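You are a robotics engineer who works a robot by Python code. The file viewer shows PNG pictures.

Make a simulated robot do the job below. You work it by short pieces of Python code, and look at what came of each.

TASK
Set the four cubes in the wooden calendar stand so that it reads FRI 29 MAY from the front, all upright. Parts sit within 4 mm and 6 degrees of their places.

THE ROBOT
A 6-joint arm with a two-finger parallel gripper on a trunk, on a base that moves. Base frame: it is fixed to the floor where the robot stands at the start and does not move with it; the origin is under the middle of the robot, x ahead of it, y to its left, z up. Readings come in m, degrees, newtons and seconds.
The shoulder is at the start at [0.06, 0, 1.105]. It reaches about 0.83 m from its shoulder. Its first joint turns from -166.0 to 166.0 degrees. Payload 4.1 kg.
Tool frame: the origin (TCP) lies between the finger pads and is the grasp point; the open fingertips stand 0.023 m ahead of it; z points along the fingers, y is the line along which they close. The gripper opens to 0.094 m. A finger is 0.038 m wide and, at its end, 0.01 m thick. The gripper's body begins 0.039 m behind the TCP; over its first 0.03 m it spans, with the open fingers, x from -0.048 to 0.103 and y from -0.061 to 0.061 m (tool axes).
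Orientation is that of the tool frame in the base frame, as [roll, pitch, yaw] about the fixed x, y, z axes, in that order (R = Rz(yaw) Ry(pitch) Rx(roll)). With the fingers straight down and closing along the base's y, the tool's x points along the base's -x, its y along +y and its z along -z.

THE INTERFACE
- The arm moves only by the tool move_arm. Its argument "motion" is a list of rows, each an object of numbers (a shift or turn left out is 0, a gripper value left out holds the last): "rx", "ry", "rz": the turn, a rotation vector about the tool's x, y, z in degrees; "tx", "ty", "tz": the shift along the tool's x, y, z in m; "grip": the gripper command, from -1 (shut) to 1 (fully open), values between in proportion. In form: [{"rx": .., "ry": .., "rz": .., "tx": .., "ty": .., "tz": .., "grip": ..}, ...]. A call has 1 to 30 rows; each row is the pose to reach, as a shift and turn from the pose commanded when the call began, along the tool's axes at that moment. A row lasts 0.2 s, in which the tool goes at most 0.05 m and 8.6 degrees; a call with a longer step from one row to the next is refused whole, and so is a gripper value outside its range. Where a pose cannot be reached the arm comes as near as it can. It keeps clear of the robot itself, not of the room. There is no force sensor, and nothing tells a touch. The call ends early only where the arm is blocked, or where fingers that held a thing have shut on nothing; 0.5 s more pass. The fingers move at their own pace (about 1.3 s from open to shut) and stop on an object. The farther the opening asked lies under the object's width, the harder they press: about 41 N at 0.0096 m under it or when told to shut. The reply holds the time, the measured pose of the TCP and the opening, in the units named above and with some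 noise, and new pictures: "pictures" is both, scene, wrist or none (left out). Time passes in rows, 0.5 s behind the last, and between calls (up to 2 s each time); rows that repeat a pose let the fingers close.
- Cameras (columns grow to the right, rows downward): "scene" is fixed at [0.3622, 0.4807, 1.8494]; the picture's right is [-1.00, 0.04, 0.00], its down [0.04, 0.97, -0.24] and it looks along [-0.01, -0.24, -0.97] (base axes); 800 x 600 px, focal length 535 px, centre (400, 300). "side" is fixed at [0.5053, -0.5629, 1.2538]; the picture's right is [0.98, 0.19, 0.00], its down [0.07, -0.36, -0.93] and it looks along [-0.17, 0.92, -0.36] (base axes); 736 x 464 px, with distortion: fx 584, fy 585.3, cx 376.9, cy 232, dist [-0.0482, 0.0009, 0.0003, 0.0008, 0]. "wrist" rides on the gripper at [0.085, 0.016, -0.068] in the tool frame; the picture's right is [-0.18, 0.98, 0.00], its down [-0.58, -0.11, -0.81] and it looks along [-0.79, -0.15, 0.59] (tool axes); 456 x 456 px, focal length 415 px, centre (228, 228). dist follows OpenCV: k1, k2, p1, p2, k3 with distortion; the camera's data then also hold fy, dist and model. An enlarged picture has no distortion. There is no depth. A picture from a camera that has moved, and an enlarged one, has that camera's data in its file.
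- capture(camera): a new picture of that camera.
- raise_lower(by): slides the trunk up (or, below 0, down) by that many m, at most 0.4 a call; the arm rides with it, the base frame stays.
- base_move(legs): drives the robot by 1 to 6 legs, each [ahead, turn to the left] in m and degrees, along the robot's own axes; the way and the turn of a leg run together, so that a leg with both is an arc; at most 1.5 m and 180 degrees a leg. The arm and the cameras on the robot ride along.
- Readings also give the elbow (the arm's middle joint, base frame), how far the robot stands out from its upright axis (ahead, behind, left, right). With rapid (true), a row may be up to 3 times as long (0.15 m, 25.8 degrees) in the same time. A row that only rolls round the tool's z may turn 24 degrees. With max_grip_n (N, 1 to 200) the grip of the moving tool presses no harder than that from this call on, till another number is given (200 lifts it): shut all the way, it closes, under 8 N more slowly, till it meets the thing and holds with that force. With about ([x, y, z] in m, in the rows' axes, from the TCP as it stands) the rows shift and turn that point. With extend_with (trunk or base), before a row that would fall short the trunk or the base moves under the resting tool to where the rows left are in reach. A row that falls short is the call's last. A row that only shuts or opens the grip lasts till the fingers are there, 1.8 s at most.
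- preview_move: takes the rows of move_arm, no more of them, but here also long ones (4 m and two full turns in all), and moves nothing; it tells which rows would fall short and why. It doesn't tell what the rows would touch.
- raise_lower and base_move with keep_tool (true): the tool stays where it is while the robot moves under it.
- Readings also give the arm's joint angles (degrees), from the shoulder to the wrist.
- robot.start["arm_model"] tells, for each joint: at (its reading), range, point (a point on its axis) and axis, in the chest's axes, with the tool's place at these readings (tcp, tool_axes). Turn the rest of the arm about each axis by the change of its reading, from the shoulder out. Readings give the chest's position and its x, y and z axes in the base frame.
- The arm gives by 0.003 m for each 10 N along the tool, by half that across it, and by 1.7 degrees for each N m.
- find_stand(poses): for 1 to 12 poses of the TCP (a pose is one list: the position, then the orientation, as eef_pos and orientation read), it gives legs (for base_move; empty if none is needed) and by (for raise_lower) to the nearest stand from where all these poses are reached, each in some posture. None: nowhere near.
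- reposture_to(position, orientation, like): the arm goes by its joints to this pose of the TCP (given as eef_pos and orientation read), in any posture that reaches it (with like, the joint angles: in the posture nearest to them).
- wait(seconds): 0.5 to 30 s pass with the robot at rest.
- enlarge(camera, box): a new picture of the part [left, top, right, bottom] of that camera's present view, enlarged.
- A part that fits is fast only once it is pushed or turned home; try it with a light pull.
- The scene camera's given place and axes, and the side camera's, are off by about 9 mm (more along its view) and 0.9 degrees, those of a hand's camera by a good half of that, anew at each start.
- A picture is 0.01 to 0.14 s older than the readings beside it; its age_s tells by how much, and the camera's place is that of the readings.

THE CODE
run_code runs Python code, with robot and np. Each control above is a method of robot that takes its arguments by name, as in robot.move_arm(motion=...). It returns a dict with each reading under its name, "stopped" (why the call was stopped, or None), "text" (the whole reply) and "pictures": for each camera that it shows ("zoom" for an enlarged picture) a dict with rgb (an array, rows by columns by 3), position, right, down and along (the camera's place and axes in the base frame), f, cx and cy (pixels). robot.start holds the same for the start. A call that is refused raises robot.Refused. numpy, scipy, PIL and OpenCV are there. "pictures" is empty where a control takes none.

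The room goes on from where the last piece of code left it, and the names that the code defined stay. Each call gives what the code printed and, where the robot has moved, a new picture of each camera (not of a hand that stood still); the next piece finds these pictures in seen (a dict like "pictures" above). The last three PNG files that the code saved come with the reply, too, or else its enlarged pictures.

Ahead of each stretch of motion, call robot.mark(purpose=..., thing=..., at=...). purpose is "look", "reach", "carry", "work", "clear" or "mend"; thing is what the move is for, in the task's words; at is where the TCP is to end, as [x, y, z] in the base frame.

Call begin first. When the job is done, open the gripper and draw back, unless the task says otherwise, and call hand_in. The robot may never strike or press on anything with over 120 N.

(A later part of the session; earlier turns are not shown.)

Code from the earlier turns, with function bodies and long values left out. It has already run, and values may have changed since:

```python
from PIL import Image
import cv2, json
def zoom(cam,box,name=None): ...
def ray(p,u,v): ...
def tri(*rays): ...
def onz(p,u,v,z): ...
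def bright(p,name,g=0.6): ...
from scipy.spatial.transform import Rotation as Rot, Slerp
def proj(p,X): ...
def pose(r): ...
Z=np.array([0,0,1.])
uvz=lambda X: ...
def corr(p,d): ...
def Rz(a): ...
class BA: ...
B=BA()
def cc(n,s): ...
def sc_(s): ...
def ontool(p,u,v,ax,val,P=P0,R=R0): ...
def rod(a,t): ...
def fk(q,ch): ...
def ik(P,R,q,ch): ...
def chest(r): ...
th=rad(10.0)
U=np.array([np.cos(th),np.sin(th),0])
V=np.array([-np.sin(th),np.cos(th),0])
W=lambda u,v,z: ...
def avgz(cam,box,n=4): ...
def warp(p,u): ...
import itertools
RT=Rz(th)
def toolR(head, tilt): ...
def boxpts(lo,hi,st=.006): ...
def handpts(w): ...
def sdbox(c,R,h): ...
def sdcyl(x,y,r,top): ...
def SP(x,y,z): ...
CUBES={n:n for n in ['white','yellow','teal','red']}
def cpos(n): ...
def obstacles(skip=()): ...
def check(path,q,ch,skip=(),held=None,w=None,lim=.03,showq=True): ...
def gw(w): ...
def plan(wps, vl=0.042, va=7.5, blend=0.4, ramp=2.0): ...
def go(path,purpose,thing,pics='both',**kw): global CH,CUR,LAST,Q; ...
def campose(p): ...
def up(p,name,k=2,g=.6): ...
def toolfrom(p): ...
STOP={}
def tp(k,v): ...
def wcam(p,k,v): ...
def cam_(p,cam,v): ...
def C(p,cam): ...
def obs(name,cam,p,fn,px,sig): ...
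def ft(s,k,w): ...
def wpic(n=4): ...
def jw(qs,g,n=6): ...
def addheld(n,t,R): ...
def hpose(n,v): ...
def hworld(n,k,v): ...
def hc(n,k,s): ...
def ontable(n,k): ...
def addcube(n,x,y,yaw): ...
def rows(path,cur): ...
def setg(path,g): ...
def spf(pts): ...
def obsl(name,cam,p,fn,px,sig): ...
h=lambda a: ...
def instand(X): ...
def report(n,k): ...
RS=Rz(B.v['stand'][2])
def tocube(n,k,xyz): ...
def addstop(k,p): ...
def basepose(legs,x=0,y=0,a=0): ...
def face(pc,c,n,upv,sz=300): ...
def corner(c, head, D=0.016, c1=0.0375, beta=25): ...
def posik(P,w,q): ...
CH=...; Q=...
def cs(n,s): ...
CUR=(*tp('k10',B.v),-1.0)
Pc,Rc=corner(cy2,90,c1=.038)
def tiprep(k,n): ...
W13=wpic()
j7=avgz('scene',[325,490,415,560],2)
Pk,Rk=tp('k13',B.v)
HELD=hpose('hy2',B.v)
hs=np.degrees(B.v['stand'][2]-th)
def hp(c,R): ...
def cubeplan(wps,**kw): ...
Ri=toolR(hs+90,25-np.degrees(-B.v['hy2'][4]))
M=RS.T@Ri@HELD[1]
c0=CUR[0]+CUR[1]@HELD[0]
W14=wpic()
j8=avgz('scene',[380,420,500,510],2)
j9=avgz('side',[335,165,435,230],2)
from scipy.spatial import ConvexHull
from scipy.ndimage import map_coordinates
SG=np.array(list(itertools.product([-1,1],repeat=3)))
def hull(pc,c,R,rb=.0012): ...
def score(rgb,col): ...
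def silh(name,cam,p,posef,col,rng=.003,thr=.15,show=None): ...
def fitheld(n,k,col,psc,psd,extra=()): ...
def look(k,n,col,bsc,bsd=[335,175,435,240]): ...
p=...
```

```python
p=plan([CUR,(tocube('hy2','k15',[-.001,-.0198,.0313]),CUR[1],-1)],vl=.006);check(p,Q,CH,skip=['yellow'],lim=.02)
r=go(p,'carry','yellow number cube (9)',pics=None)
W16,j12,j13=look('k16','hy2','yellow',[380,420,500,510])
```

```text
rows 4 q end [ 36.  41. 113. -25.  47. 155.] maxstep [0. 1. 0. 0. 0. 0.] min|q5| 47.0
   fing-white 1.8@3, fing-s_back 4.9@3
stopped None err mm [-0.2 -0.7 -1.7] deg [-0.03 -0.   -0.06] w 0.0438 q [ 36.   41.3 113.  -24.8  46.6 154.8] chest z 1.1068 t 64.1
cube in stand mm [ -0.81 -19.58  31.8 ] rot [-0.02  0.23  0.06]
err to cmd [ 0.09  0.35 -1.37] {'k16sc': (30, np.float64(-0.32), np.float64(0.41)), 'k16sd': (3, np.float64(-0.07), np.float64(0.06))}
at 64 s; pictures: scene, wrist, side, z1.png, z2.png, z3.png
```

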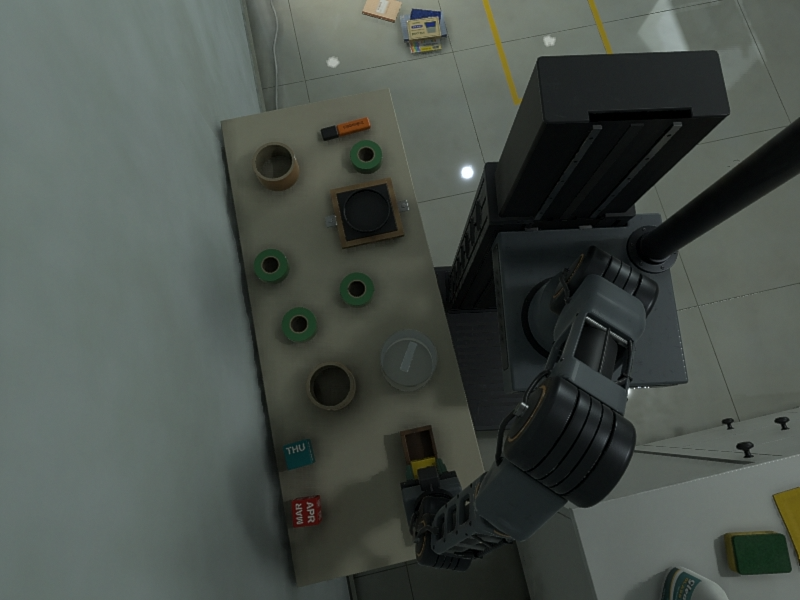

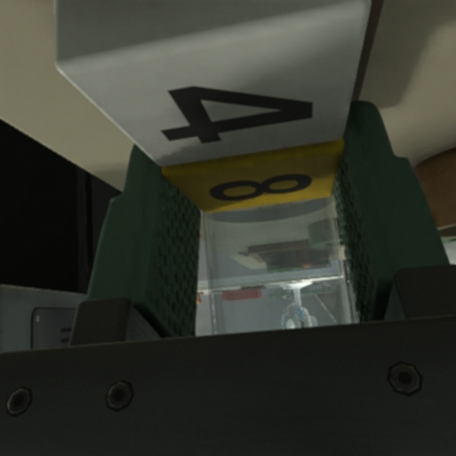

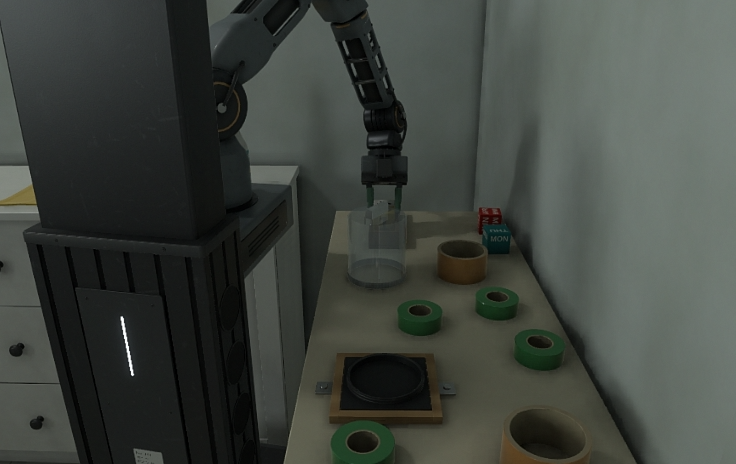

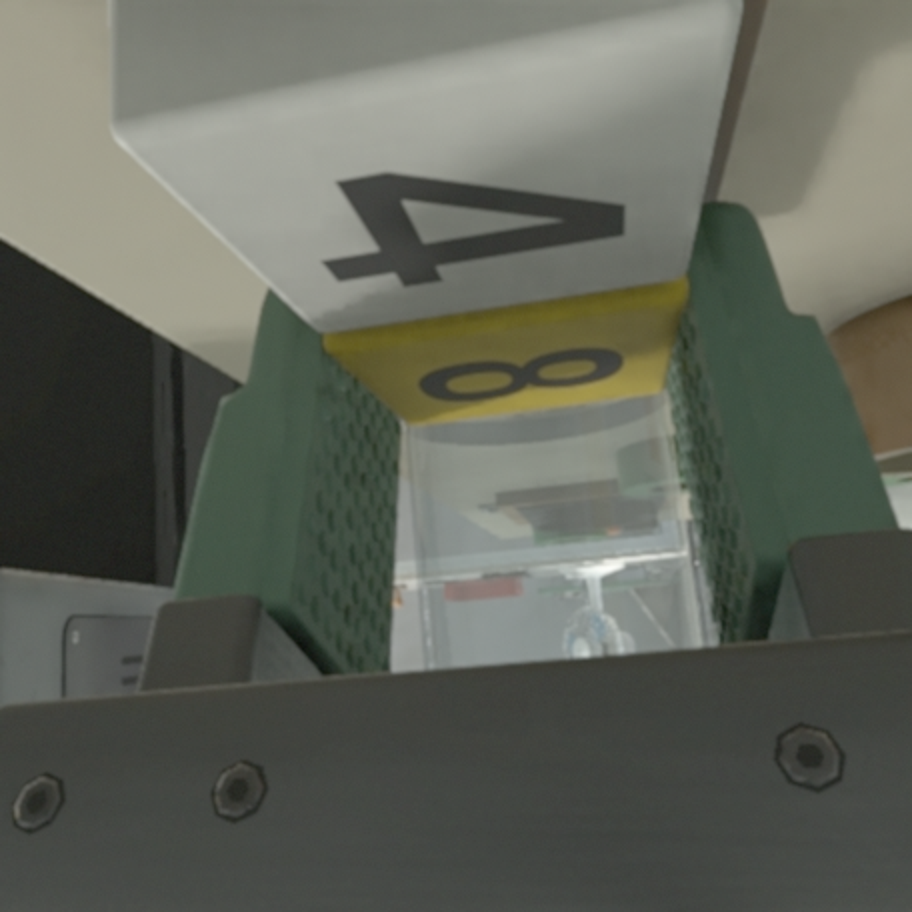

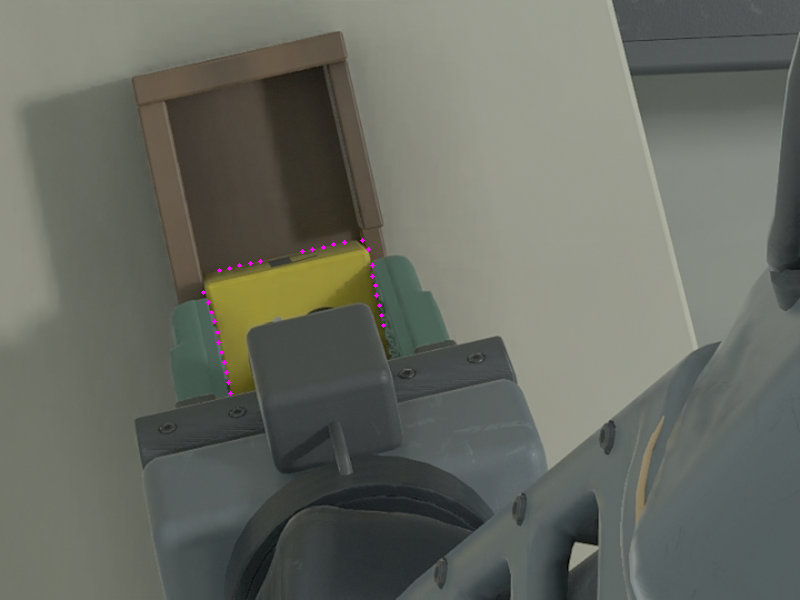

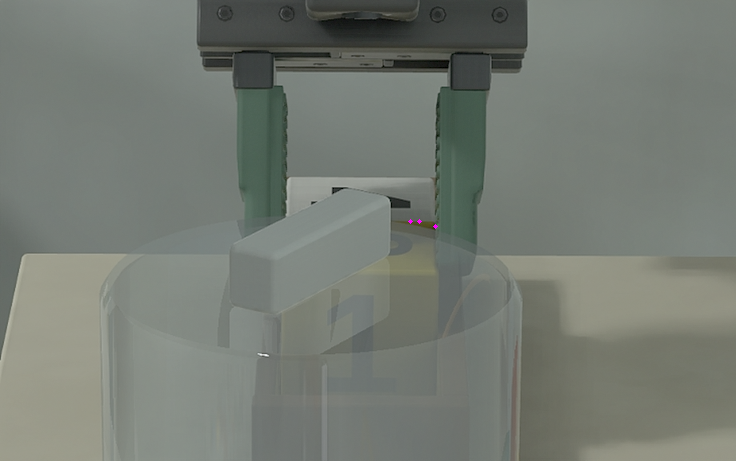

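```python
c,R=hworld('hy2','k16',B.v);addcube('yellow_s',c[0],c[1],np.degrees(B.v['stand'][2]));CUBES['yellow']='yellow_s'
BIAS=np.array([0,0,-.001])
cr=cpos('red');Rr=Rz(B.v['red'][2]);hr=np.degrees(B.v['red'][2]-th)+180
g=gw(.064);Rg=toolR(hr,7);Pg=cr+Rr@[-.007,0,.012]-BIAS
Pu=CUR[0]+Z*.035
p=setg(plan([CUR,(Pu,CUR[1],g),(Pg+Z*.075-U*.008,Rg,g),(Pg,Rg,g)],vl=.025,va=7.8,ramp=2.5),g)
q=check(p,Q,CH)
r=go([(CUR[0],CUR[1],g)],'clear','yellow number cube (9)',pics=None)
r=go(p,'reach','red month cube',pics=None)
W17=wpic(2);addstop('k17',W17);up(W17,'z1.png');print(STOP['k17'][0]-CUR[0])
j14=avgz('scene',[350,420,510,550],2);bright(j14,'z2.png')
```

```text
rows 18 q end [55. 59. 78. -6. 37. 35.] maxstep [ 2.  3.  4.  4.  2. 13.] min|q5| 37.0
   fing-red 9.3@15, fing-yellow 9.5@0, fing-s_back 10.1@0, fing-white 10.3@0, fing-table 11.1@17, box-wall 17.8@17, body-red 27.8@17, wrist-wall 29.0@17, flange-wall 29.7@17
stopped None err mm [-0.1 -0.7 -1.8] deg [-0.03 -0.   -0.06] w 0.0638 q [ 36.   41.4 113.  -24.8  46.6 154.8] chest z 1.1068 t 64.9
stopped None err mm [ 1.3 -0.9 -2.6] deg [-0.3  -0.02 -0.11] w 0.0638 q [55.3 59.4 78.1 -6.3 36.8 35.1] chest z 1.1068 t 68.9
[ 0.0013 -0.0008 -0.0012]
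at 69 s; pictures: scene, wrist, side, z1.png, z2.png
```

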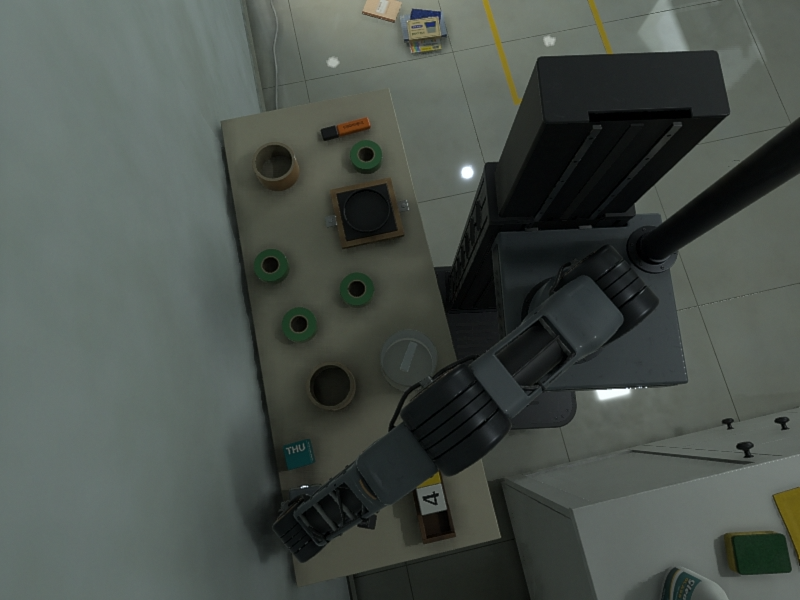

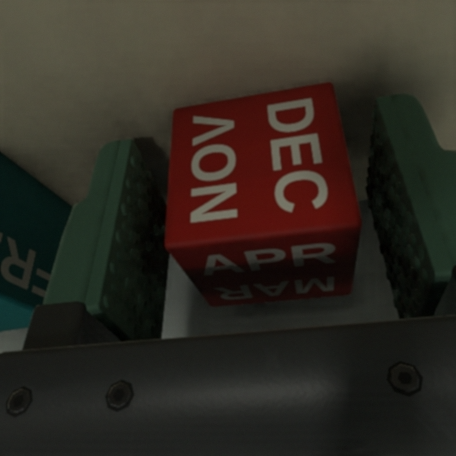

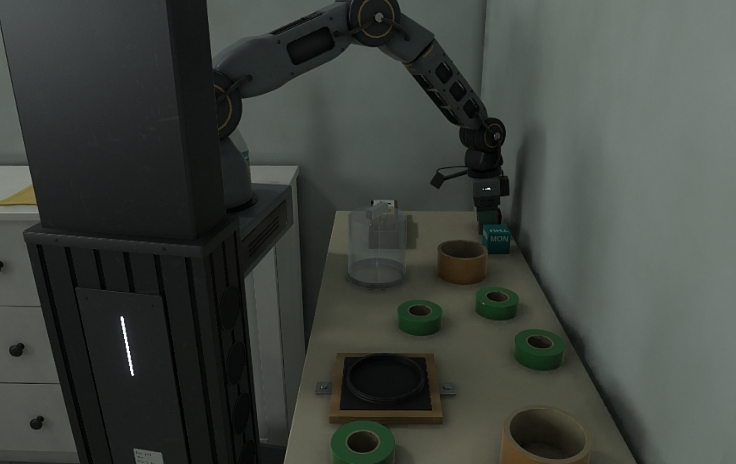

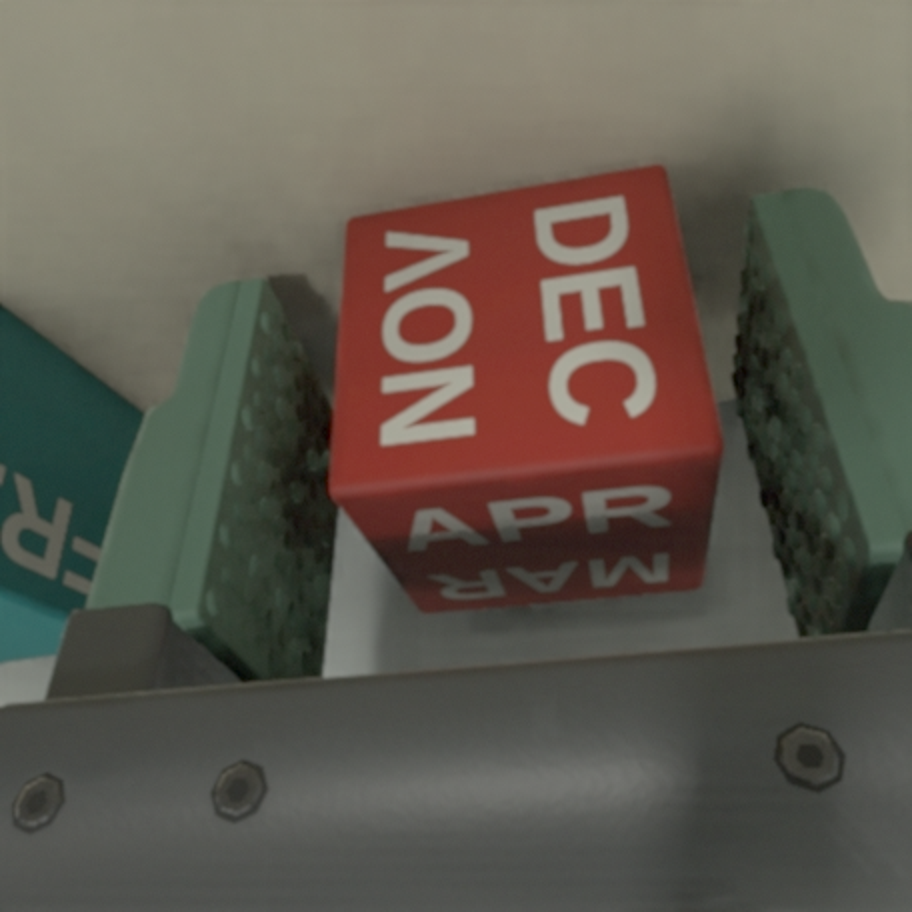

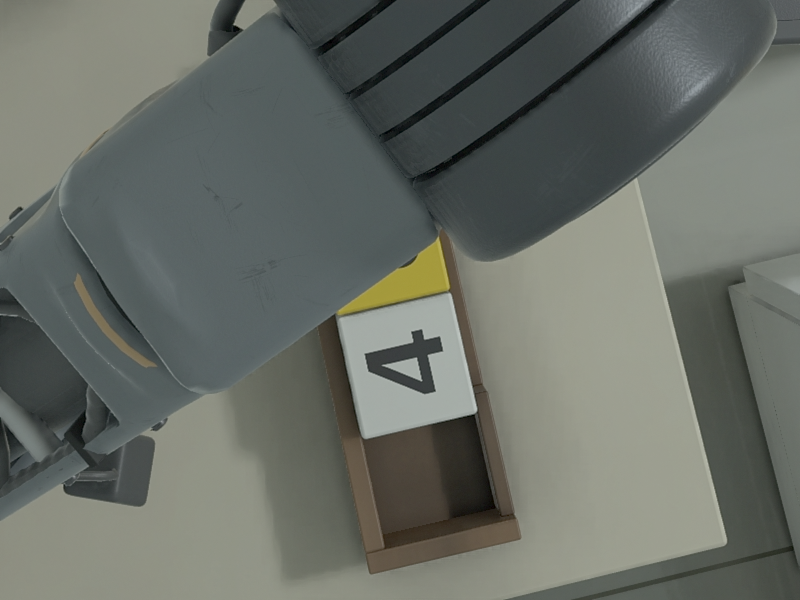

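```python
obs('r_w','k17',W17,cc('red',[[-1,-1,-1],[-1,1,-1],[-1,1,1],[-1,-1,1],[1,-1,1],[1,1,1]]),h([(347,217),(665,164),(724,449),(328,496),(421,614),(702,589)]),1)
B.solve(['k17','red']);print(B.v['red'],B.f['r_w'](B.v).round(1).ravel(),tp('k17',B.v)[0]-CUR[0])
Pk,Rk=tp('k17',B.v);addheld('hr',Rk.T@(cpos('red')-Pk),Rg.T@Rr);HELD=hpose('hr',B.v);print(HELD[0])
r=go([(CUR[0],CUR[1],-1)],'reach','red month cube',pics=None)
c0=CUR[0]+CUR[1]@HELD[0];spot=W(.525,.585,c0[2]+.0003);Rq=toolR(90,7)
p=cubeplan([(c0+Z*.025-U*.003,CUR[1]),(spot+Z*.025,Rq),(spot,Rq)],vl=.016,va=7.8,ramp=3.5)
check(p,Q,CH,skip=['red'],held=HELD)
if .042<r['width']<.046:
    r=go(p,'carry','red month cube',pics=None)
    W18,j15,j16=look('k18','hr','red',[325,490,415,560],[395,175,475,235])
```

```text
[0.5298 0.6254 0.0787] [-0.3 -0.1 -0.5 -0.9 -0.1  0.5  1.  -0.4 -0.2  0.3 -0.   0.4] [ 0.0006 -0.0007 -0.0013]
[-0.0051  0.      0.0124]
stopped None err mm [ 1.3 -1.  -2.2] deg [-0.3  -0.02 -0.11] w 0.044 q [55.3 59.4 78.1 -6.3 36.8 35.1] chest z 1.1068 t 70.2
rows 18 q end [ 43.  56.  85.  -8.  44. 133.] maxstep [ 1.  1.  1.  1.  1. 10.] min|q5| 37.0
   held-table 2.4@17, fing-table 11.4@17, box-wall 18.1@0, wrist-wall 29.2@0, flange-wall 29.9@0
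stopped None err mm [-0.1  0.8 -3.2] deg [ 0.13 -0.18  0.02] w 0.044 q [ 42.9  56.2  84.9  -8.3  43.4 133.4] chest z 1.1068 t 74.1
cube in stand mm [119.04  64.11  22.55] rot [-0.02 -0.22  0.14]
err to cmd [ 0.98  1.72 -1.61] {'k18sc': (4, np.float64(-0.36), np.float64(0.71)), 'k18sd': (44, np.float64(-0.6), np.float64(0.51))}
at 74 s; pictures: scene, wrist, side, z1.png, z2.png, z3.png
```

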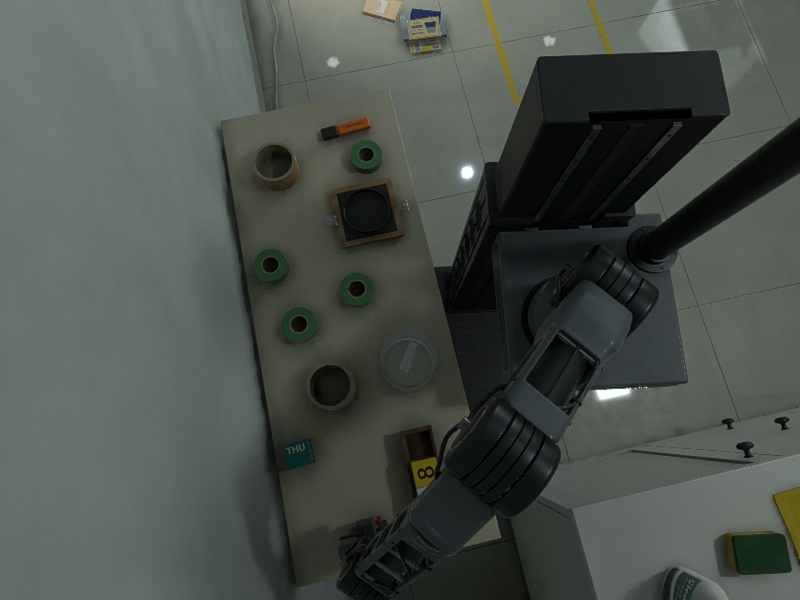

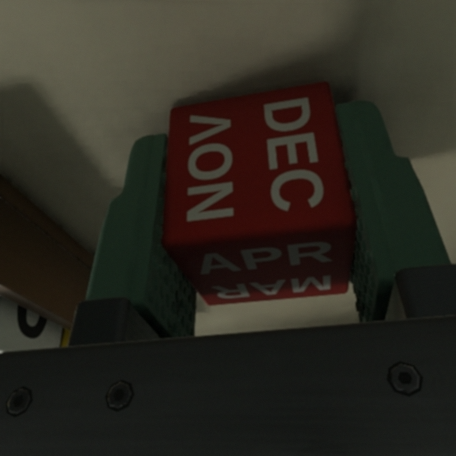

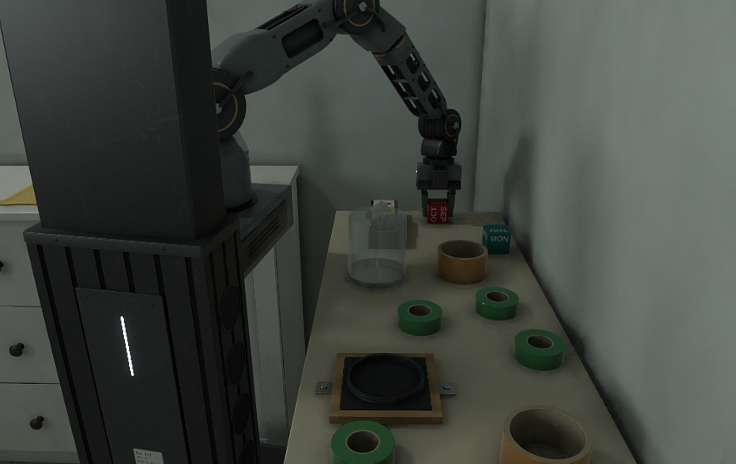

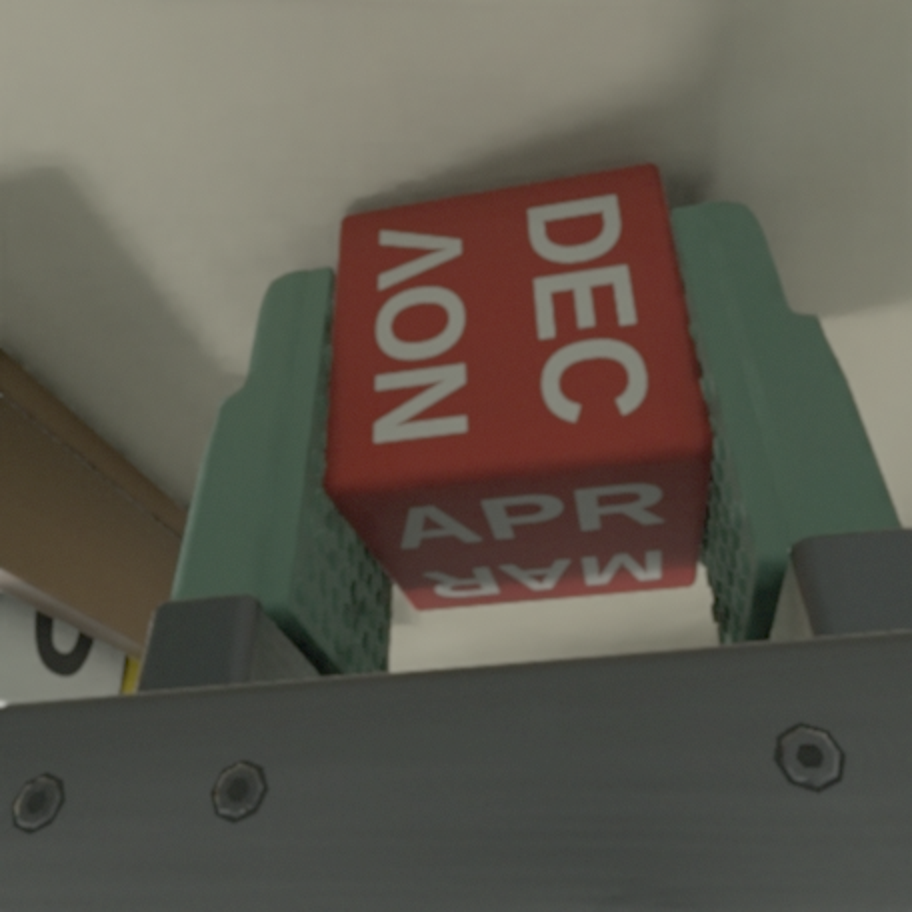

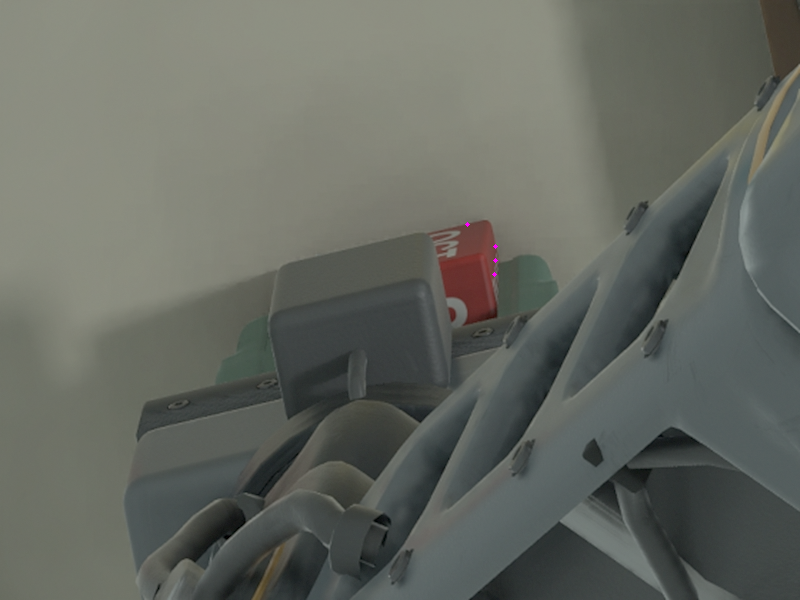

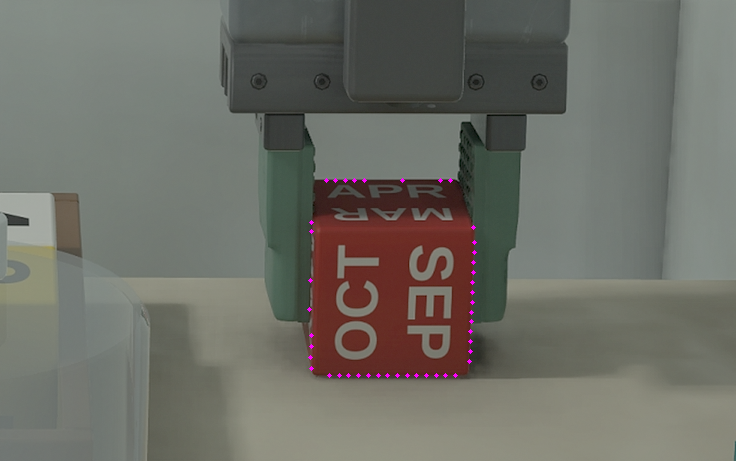

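```python
def score(rgb,col):
    a=cv2.GaussianBlur(rgb.astype(np.float32),(0,0),.8);r,g,b=a[...,0],a[...,1],a[...,2]
    return {'yellow':((r+g)/2-b*1.3)/150,'red':(r-1.15*g)/120,'teal':(b-r)/100}[col]
fitheld('hr','k18','red',j15,j16)
c,R=hworld('hr','k18',B.v);addcube('red2',c[0],c[1],10);CUBES['red']='red2';c2=cpos('red2')
ys_=avgz('scene',[380,420,476,492],2);bright(ys_,'z3.png')
Pc,Rc=corner(c2,90,c1=.038)
p=setg(plan([CUR,(Pc+Z*.008+V*.003,toolR(90,-58),g),(Pc,Rc,g)],vl=.007,va=8,ramp=2.5),g)
check(p,Q,CH)
r=go([(CUR[0],CUR[1],g)]+p,'reach','red month cube',pics=None)
W19=wpic();addstop('k19',W19);print(STOP['k19'][0]-CUR[0]);up(W19,'z1.png')
j17=avgz('scene',[325,490,415,560],2);bright(j17,'z2.png')
```

```text
cube in stand mm [119.09  64.69  22.64] rot [ 0.04 -0.21  0.11]
err to cmd [ 1.04  2.29 -1.51] {'k18sc': (5, np.float64(-0.29), np.float64(0.8)), 'k18sd': (37, np.float64(-0.55), np.float64(0.7))}
rows 12 q end [ 68.  63. 101.  94.  63.  18.] maxstep [ 3.  3.  4. 20.  8. 21.] min|q5| 28.0
   fing-table 4.3@11, box-table 6.8@11, fing-red 8.4@0, body-table 22.3@11, wrist-tape 25.0@11, body-red 27.3@3
stopped None err mm [-1.5  0.5 -1.6] deg [-0.1  -0.02 -0.1 ] w 0.0641 q [ 67.4  62.8 100.6  94.5  62.4  18.4] chest z 1.1068 t 77.8
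[0.0008 0.0006 0.0005]
at 78 s; pictures: scene, wrist, side, z3.png, z1.png, z2.png
```

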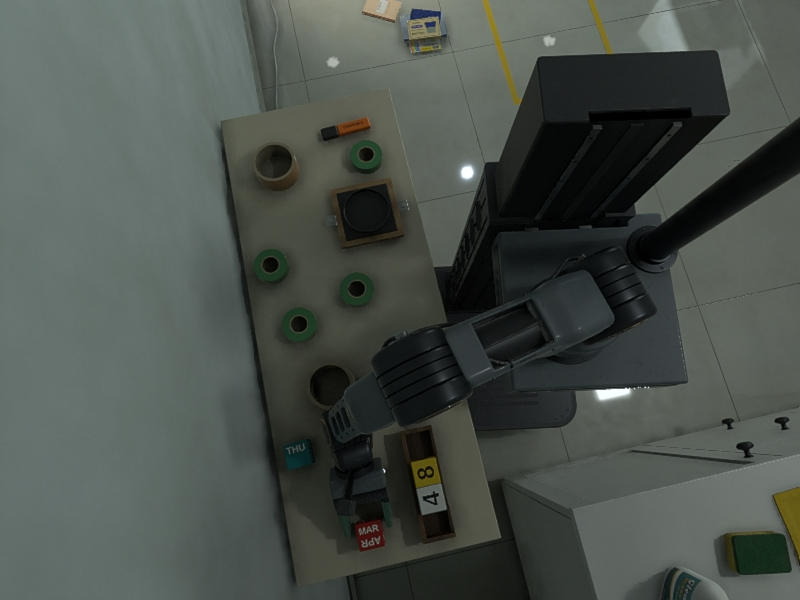

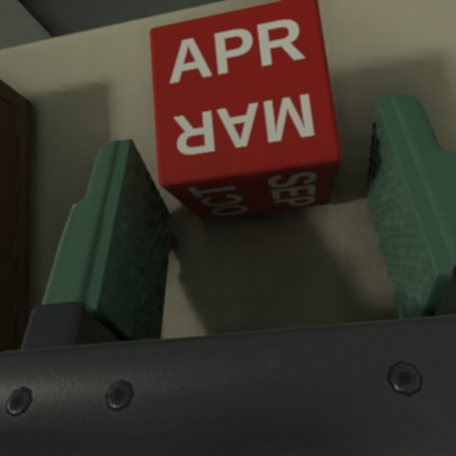

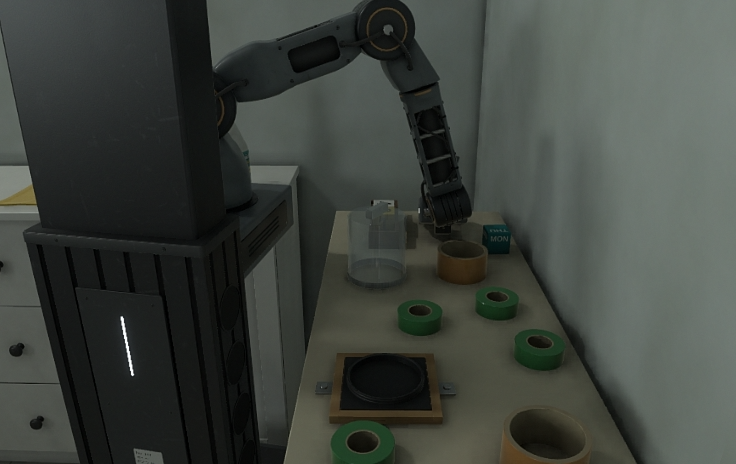

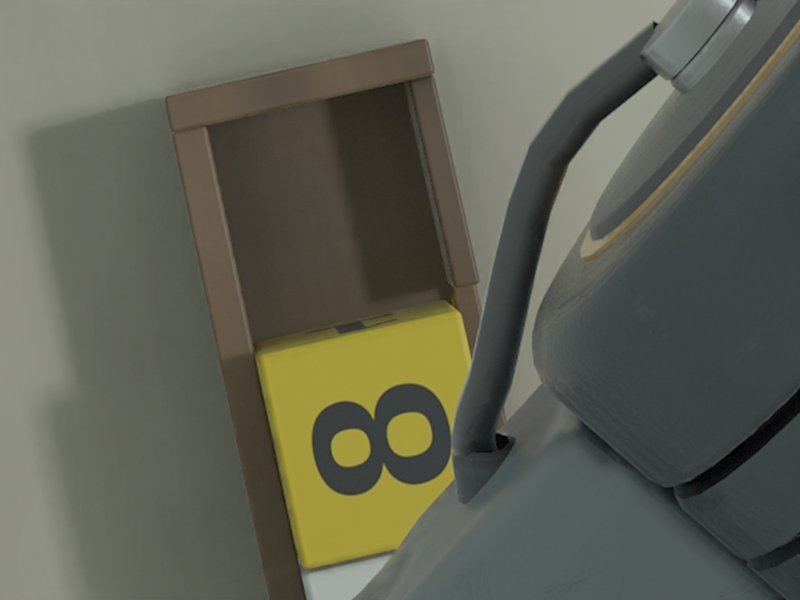

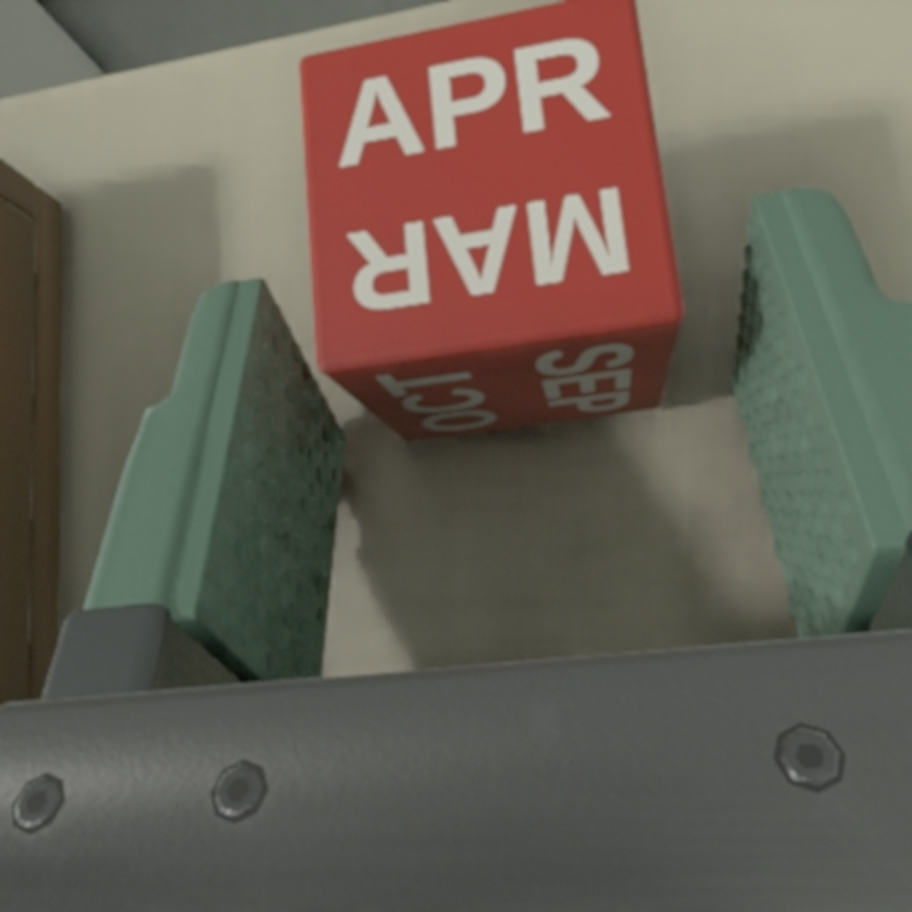

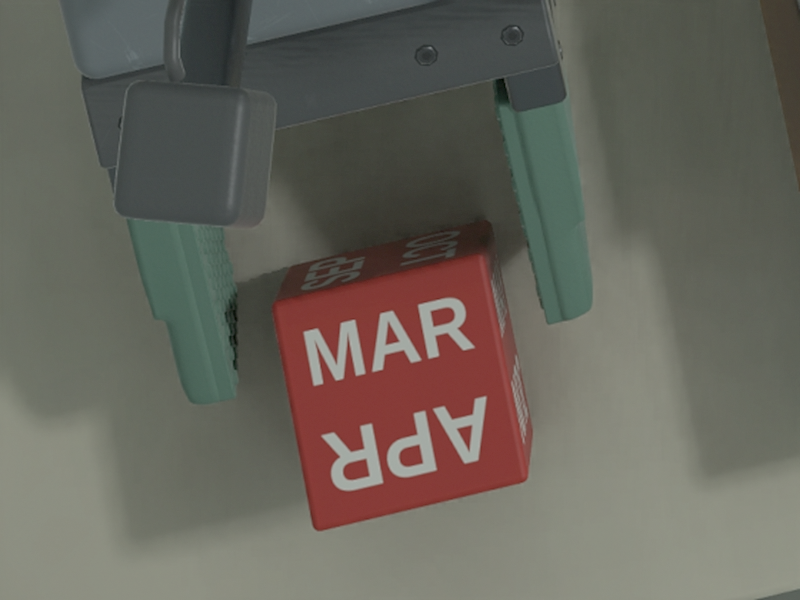

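```python
obs('r2_sc','scene',j17,cc('red2',[[-1,-1,1],[1,-1,1],[1,-1,-1],[-1,-1,-1],[1,1,1],[-1,1,1]]),[(484,254),(272,303),(289,267),(492,220),(314,532),(527,482)],2)
obs('r2_w','k19',W19,cc('red2',[[-1,1,1],[-1,-1,1],[1,-1,1],[1,-1,-1],[-1,-1,-1]]),h([(300,59),(319,372),(683,317),(660,407),(407,441)]),1)
obs('f19_sc','scene',j17,ft([[1,-1],[1,1]],'k19',.064),[(548,324),(235,399)],2)
obs('ys_sc','scene',ys_,cs('yellow_s',[[1,-1,1],[1,1,1],[-1,-1,1]]),[(255,352),(302,572),(461,308)],2)
B.solve(['k19','red2','yellow_s']);print(B.v['k19'],B.v['red2'],instand(cpos('yellow_s')),{k:B.f[k](B.v).round(1).ravel() for k in list(B.f)[-4:]})
tiprep('k19','red2')
j18=avgz('scene',[350,515,400,555],2);R2=Rz(B.v['red2'][2])
Image.fromarray(face(C(j18,'scene'),cpos('red2'),-R2[:,0],-R2[:,1])).save('z1.png')
```

```text
[-0.0004 -0.0003  0.0001 -0.0001 -0.0002  0.0002] [0.4159 0.6683 0.1732] [-0.0003 -0.0202  0.0305] {'r2_sc': array([-0.3,  0.3,  0.2,  0.6, -0.2, -0. , -0.9, -0.1,  0.5, -0.1,  0.5,
       -0.4]), 'r2_w': array([ 0.4, -0.1,  0.3, -0.6, -0.3,  0.3,  0.3,  0.5, -1. ,  0.2]), 'f19_sc': array([-0.3,  0.5,  0.3, -0.7]), 'ys_sc': array([ 1.3,  1.2,  0.1, -2.7, -1.4,  0.7])}
tips (lat, depth, height) mm [[1.0, 17.8, 38.1], [1.0, 1.7, 3.6]] err [0.0004 0.0005 0.0001]
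at 78 s; pictures: z1.png
```

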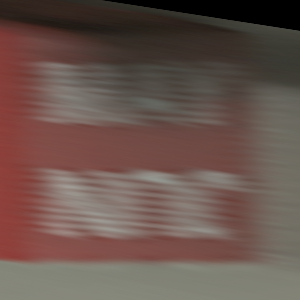

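```python
Pn=CUR[0]-V*.0024-U*.0007
r=go([(Pn,CUR[1],g),(Pn,CUR[1],-1)],'reach','red month cube',pics=None)
W20=wpic();addstop('k20',W20);up(W20,'z1.png')
j19=avgz('scene',[325,490,415,560],2);bright(j19,'z2.png')
j20=avgz('scene',[375,445,495,535],2);bright(j20,'z3.png')
```

```text
stopped None err mm [-0.6  0.5 -1.4] deg [ 0.01 -0.04 -0.19] w 0.0436 q [ 67.7  62.7 100.9  94.4  62.6  18. ] chest z 1.1068 t 79.2
at 79 s; pictures: scene, wrist, side, z1.png, z2.png, z3.png
```

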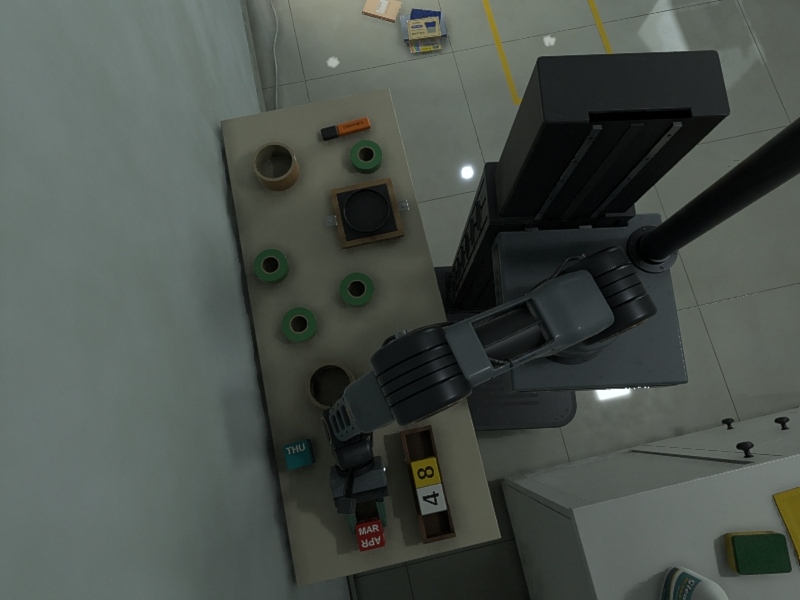

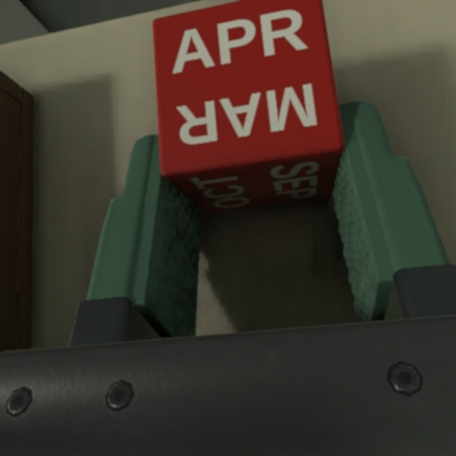

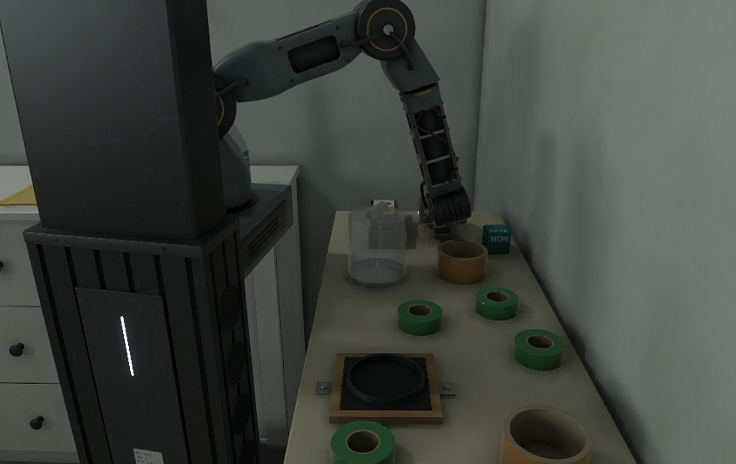

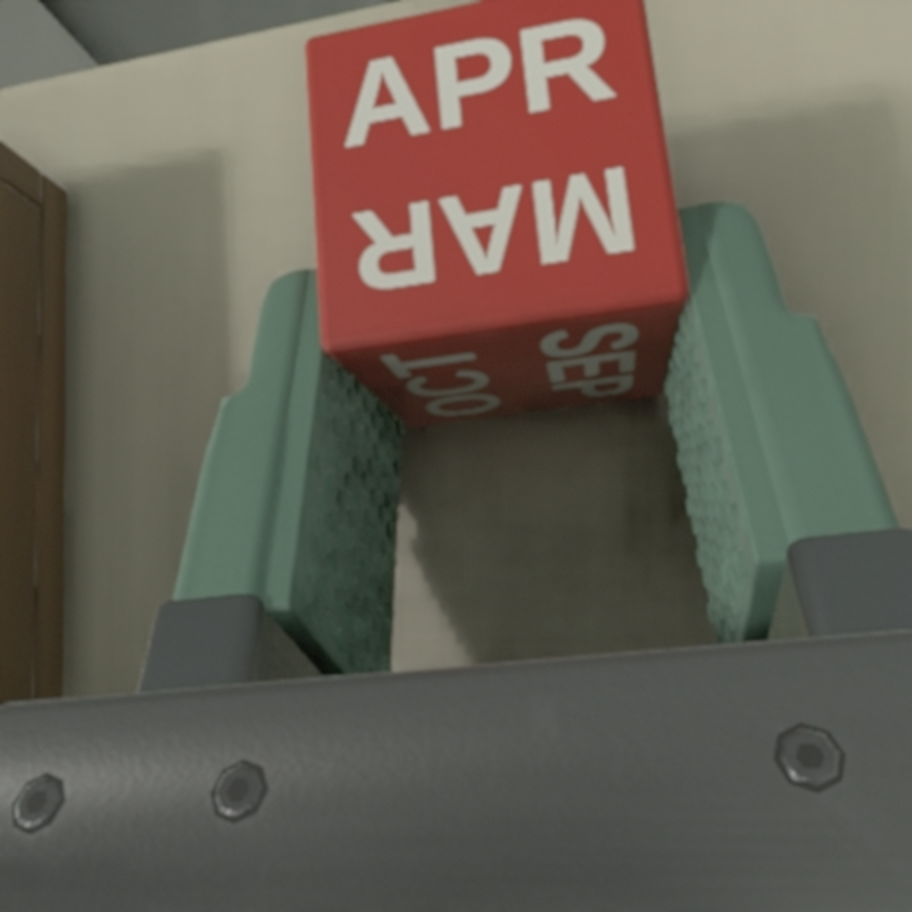

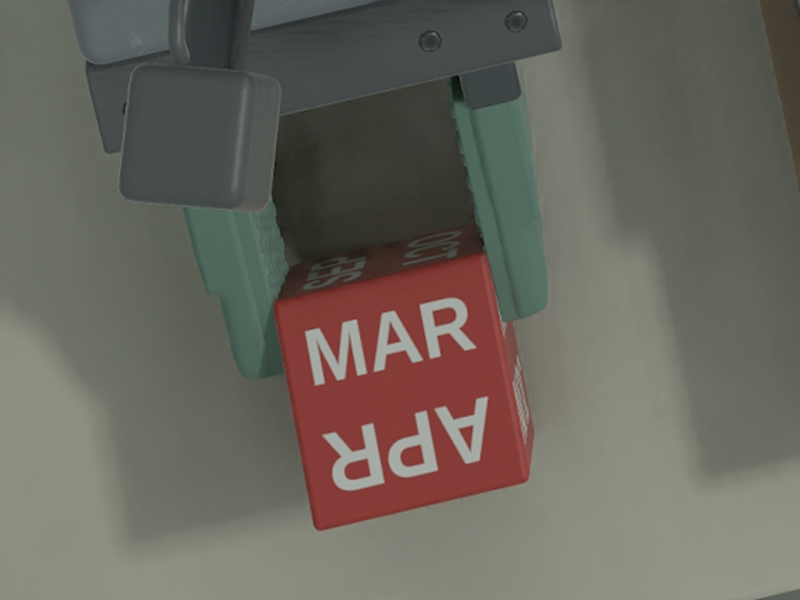

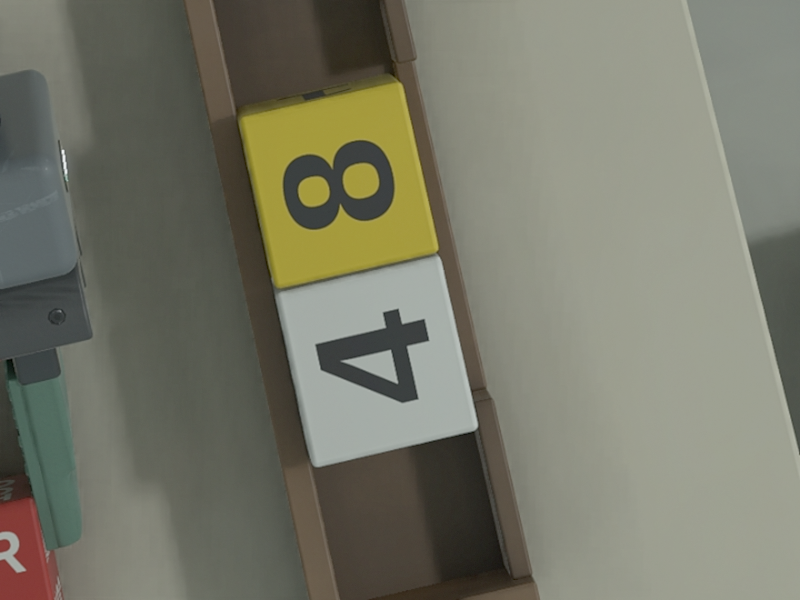

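```python
Pk,Rk=tp('k20',B.v);addheld('hr2',Rk.T@(cpos('red2')-Pk),Rc.T@RT);ontable('hr2','k20')
obs('hr2_sc','scene',j19,hc('hr2','k20',[[-1,-1,1],[1,-1,1],[1,1,1],[-1,1,1]]),[(485,254),(274,303),(315,532),(529,481)],2)
obs('hr2_w','k20',W20,hc('hr2','k20',[[-1,1,1],[-1,-1,1],[1,-1,1],[1,-1,-1],[-1,-1,-1]]),h([(305,39),(324,353),(688,297),(664,393),(411,427)]),1)
obs('ys2','scene',j20,cs('yellow_s',[[1,-1,1],[1,1,1],[-1,-1,1],[-1,1,1]]),[(237,115),(275,290),(401,80),(439,253)],2)
obs('ws2','scene',j20,cs('white_s',[[1,-1,1],[1,1,1],[-1,-1,1],[-1,1,1]]),[(275,292),(313,468),(439,255),(479,431)],2)
B.solve(['hr2','k20','yellow_s','white_s']);print(B.v['hr2'],tp('k20',B.v)[0]-CUR[0],instand(cpos('yellow_s')),instand(cpos('white_s')));HELD=hpose('hr2',B.v)
Ri=toolR(hs+90,25-np.degrees(-B.v['hr2'][4]));M=RS.T@Ri@HELD[1];print(Rot.from_matrix(M@M.round().T).as_rotvec(degrees=True))
c0=CUR[0]+CUR[1]@HELD[0]
p=cubeplan([(c0+Z*.025,CUR[1]),(W(.49,.47,.885),toolR(90,5)),(SP(.01,-.0675,.093),Ri),(SP(-.001,-.0675,.084),Ri)],vl=.02,va=7,ramp=3.5)
check(p,Q,CH,skip=['red'],held=HELD)
r=go(p,'carry','red month cube (MAY)',pics=None)
W21,j21,j22=look('k21','hr2','red',[375,410,471,482])
```

```text
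[ 0.0086 -0.      0.0355  0.0001  0.0004 -0.0005] [-0.0001  0.0007 -0.0009] [-0.0003 -0.0201  0.0305] [-0.0006  0.0262  0.0305]
[-0.      0.0173  0.0331]
rows 20 q end [ 41.  30. 122. -26.  48. 150.] maxstep [ 3.  4.  3. 14.  6. 15.] min|q5| 30.0
   held-table 4.3@0, fing-table 7.1@0, held-yellow 8.8@19, box-table 9.5@0, body-table 25.1@0, held-s_back 25.6@14, held-s_right 26.2@19, wrist-tape 26.3@0
stopped None err mm [-1.  -0.6 -1.6] deg [ 0.04 -0.09 -0.02] w 0.0436 q [ 41.3  29.7 121.9 -26.3  47.8 150.3] chest z 1.1068 t 83.5
cube in stand mm [ -1.65 -66.79  83.01] rot [ 0.18  0.12 -0.04]
err to cmd [-0.58  0.6  -0.97] {'k21sc': (24, np.float64(-0.29), np.float64(0.4)), 'k21sd': (24, np.float64(-0.06), np.float64(0.27))}
at 83 s; pictures: scene, wrist, side, z1.png, z2.png, z3.png
```

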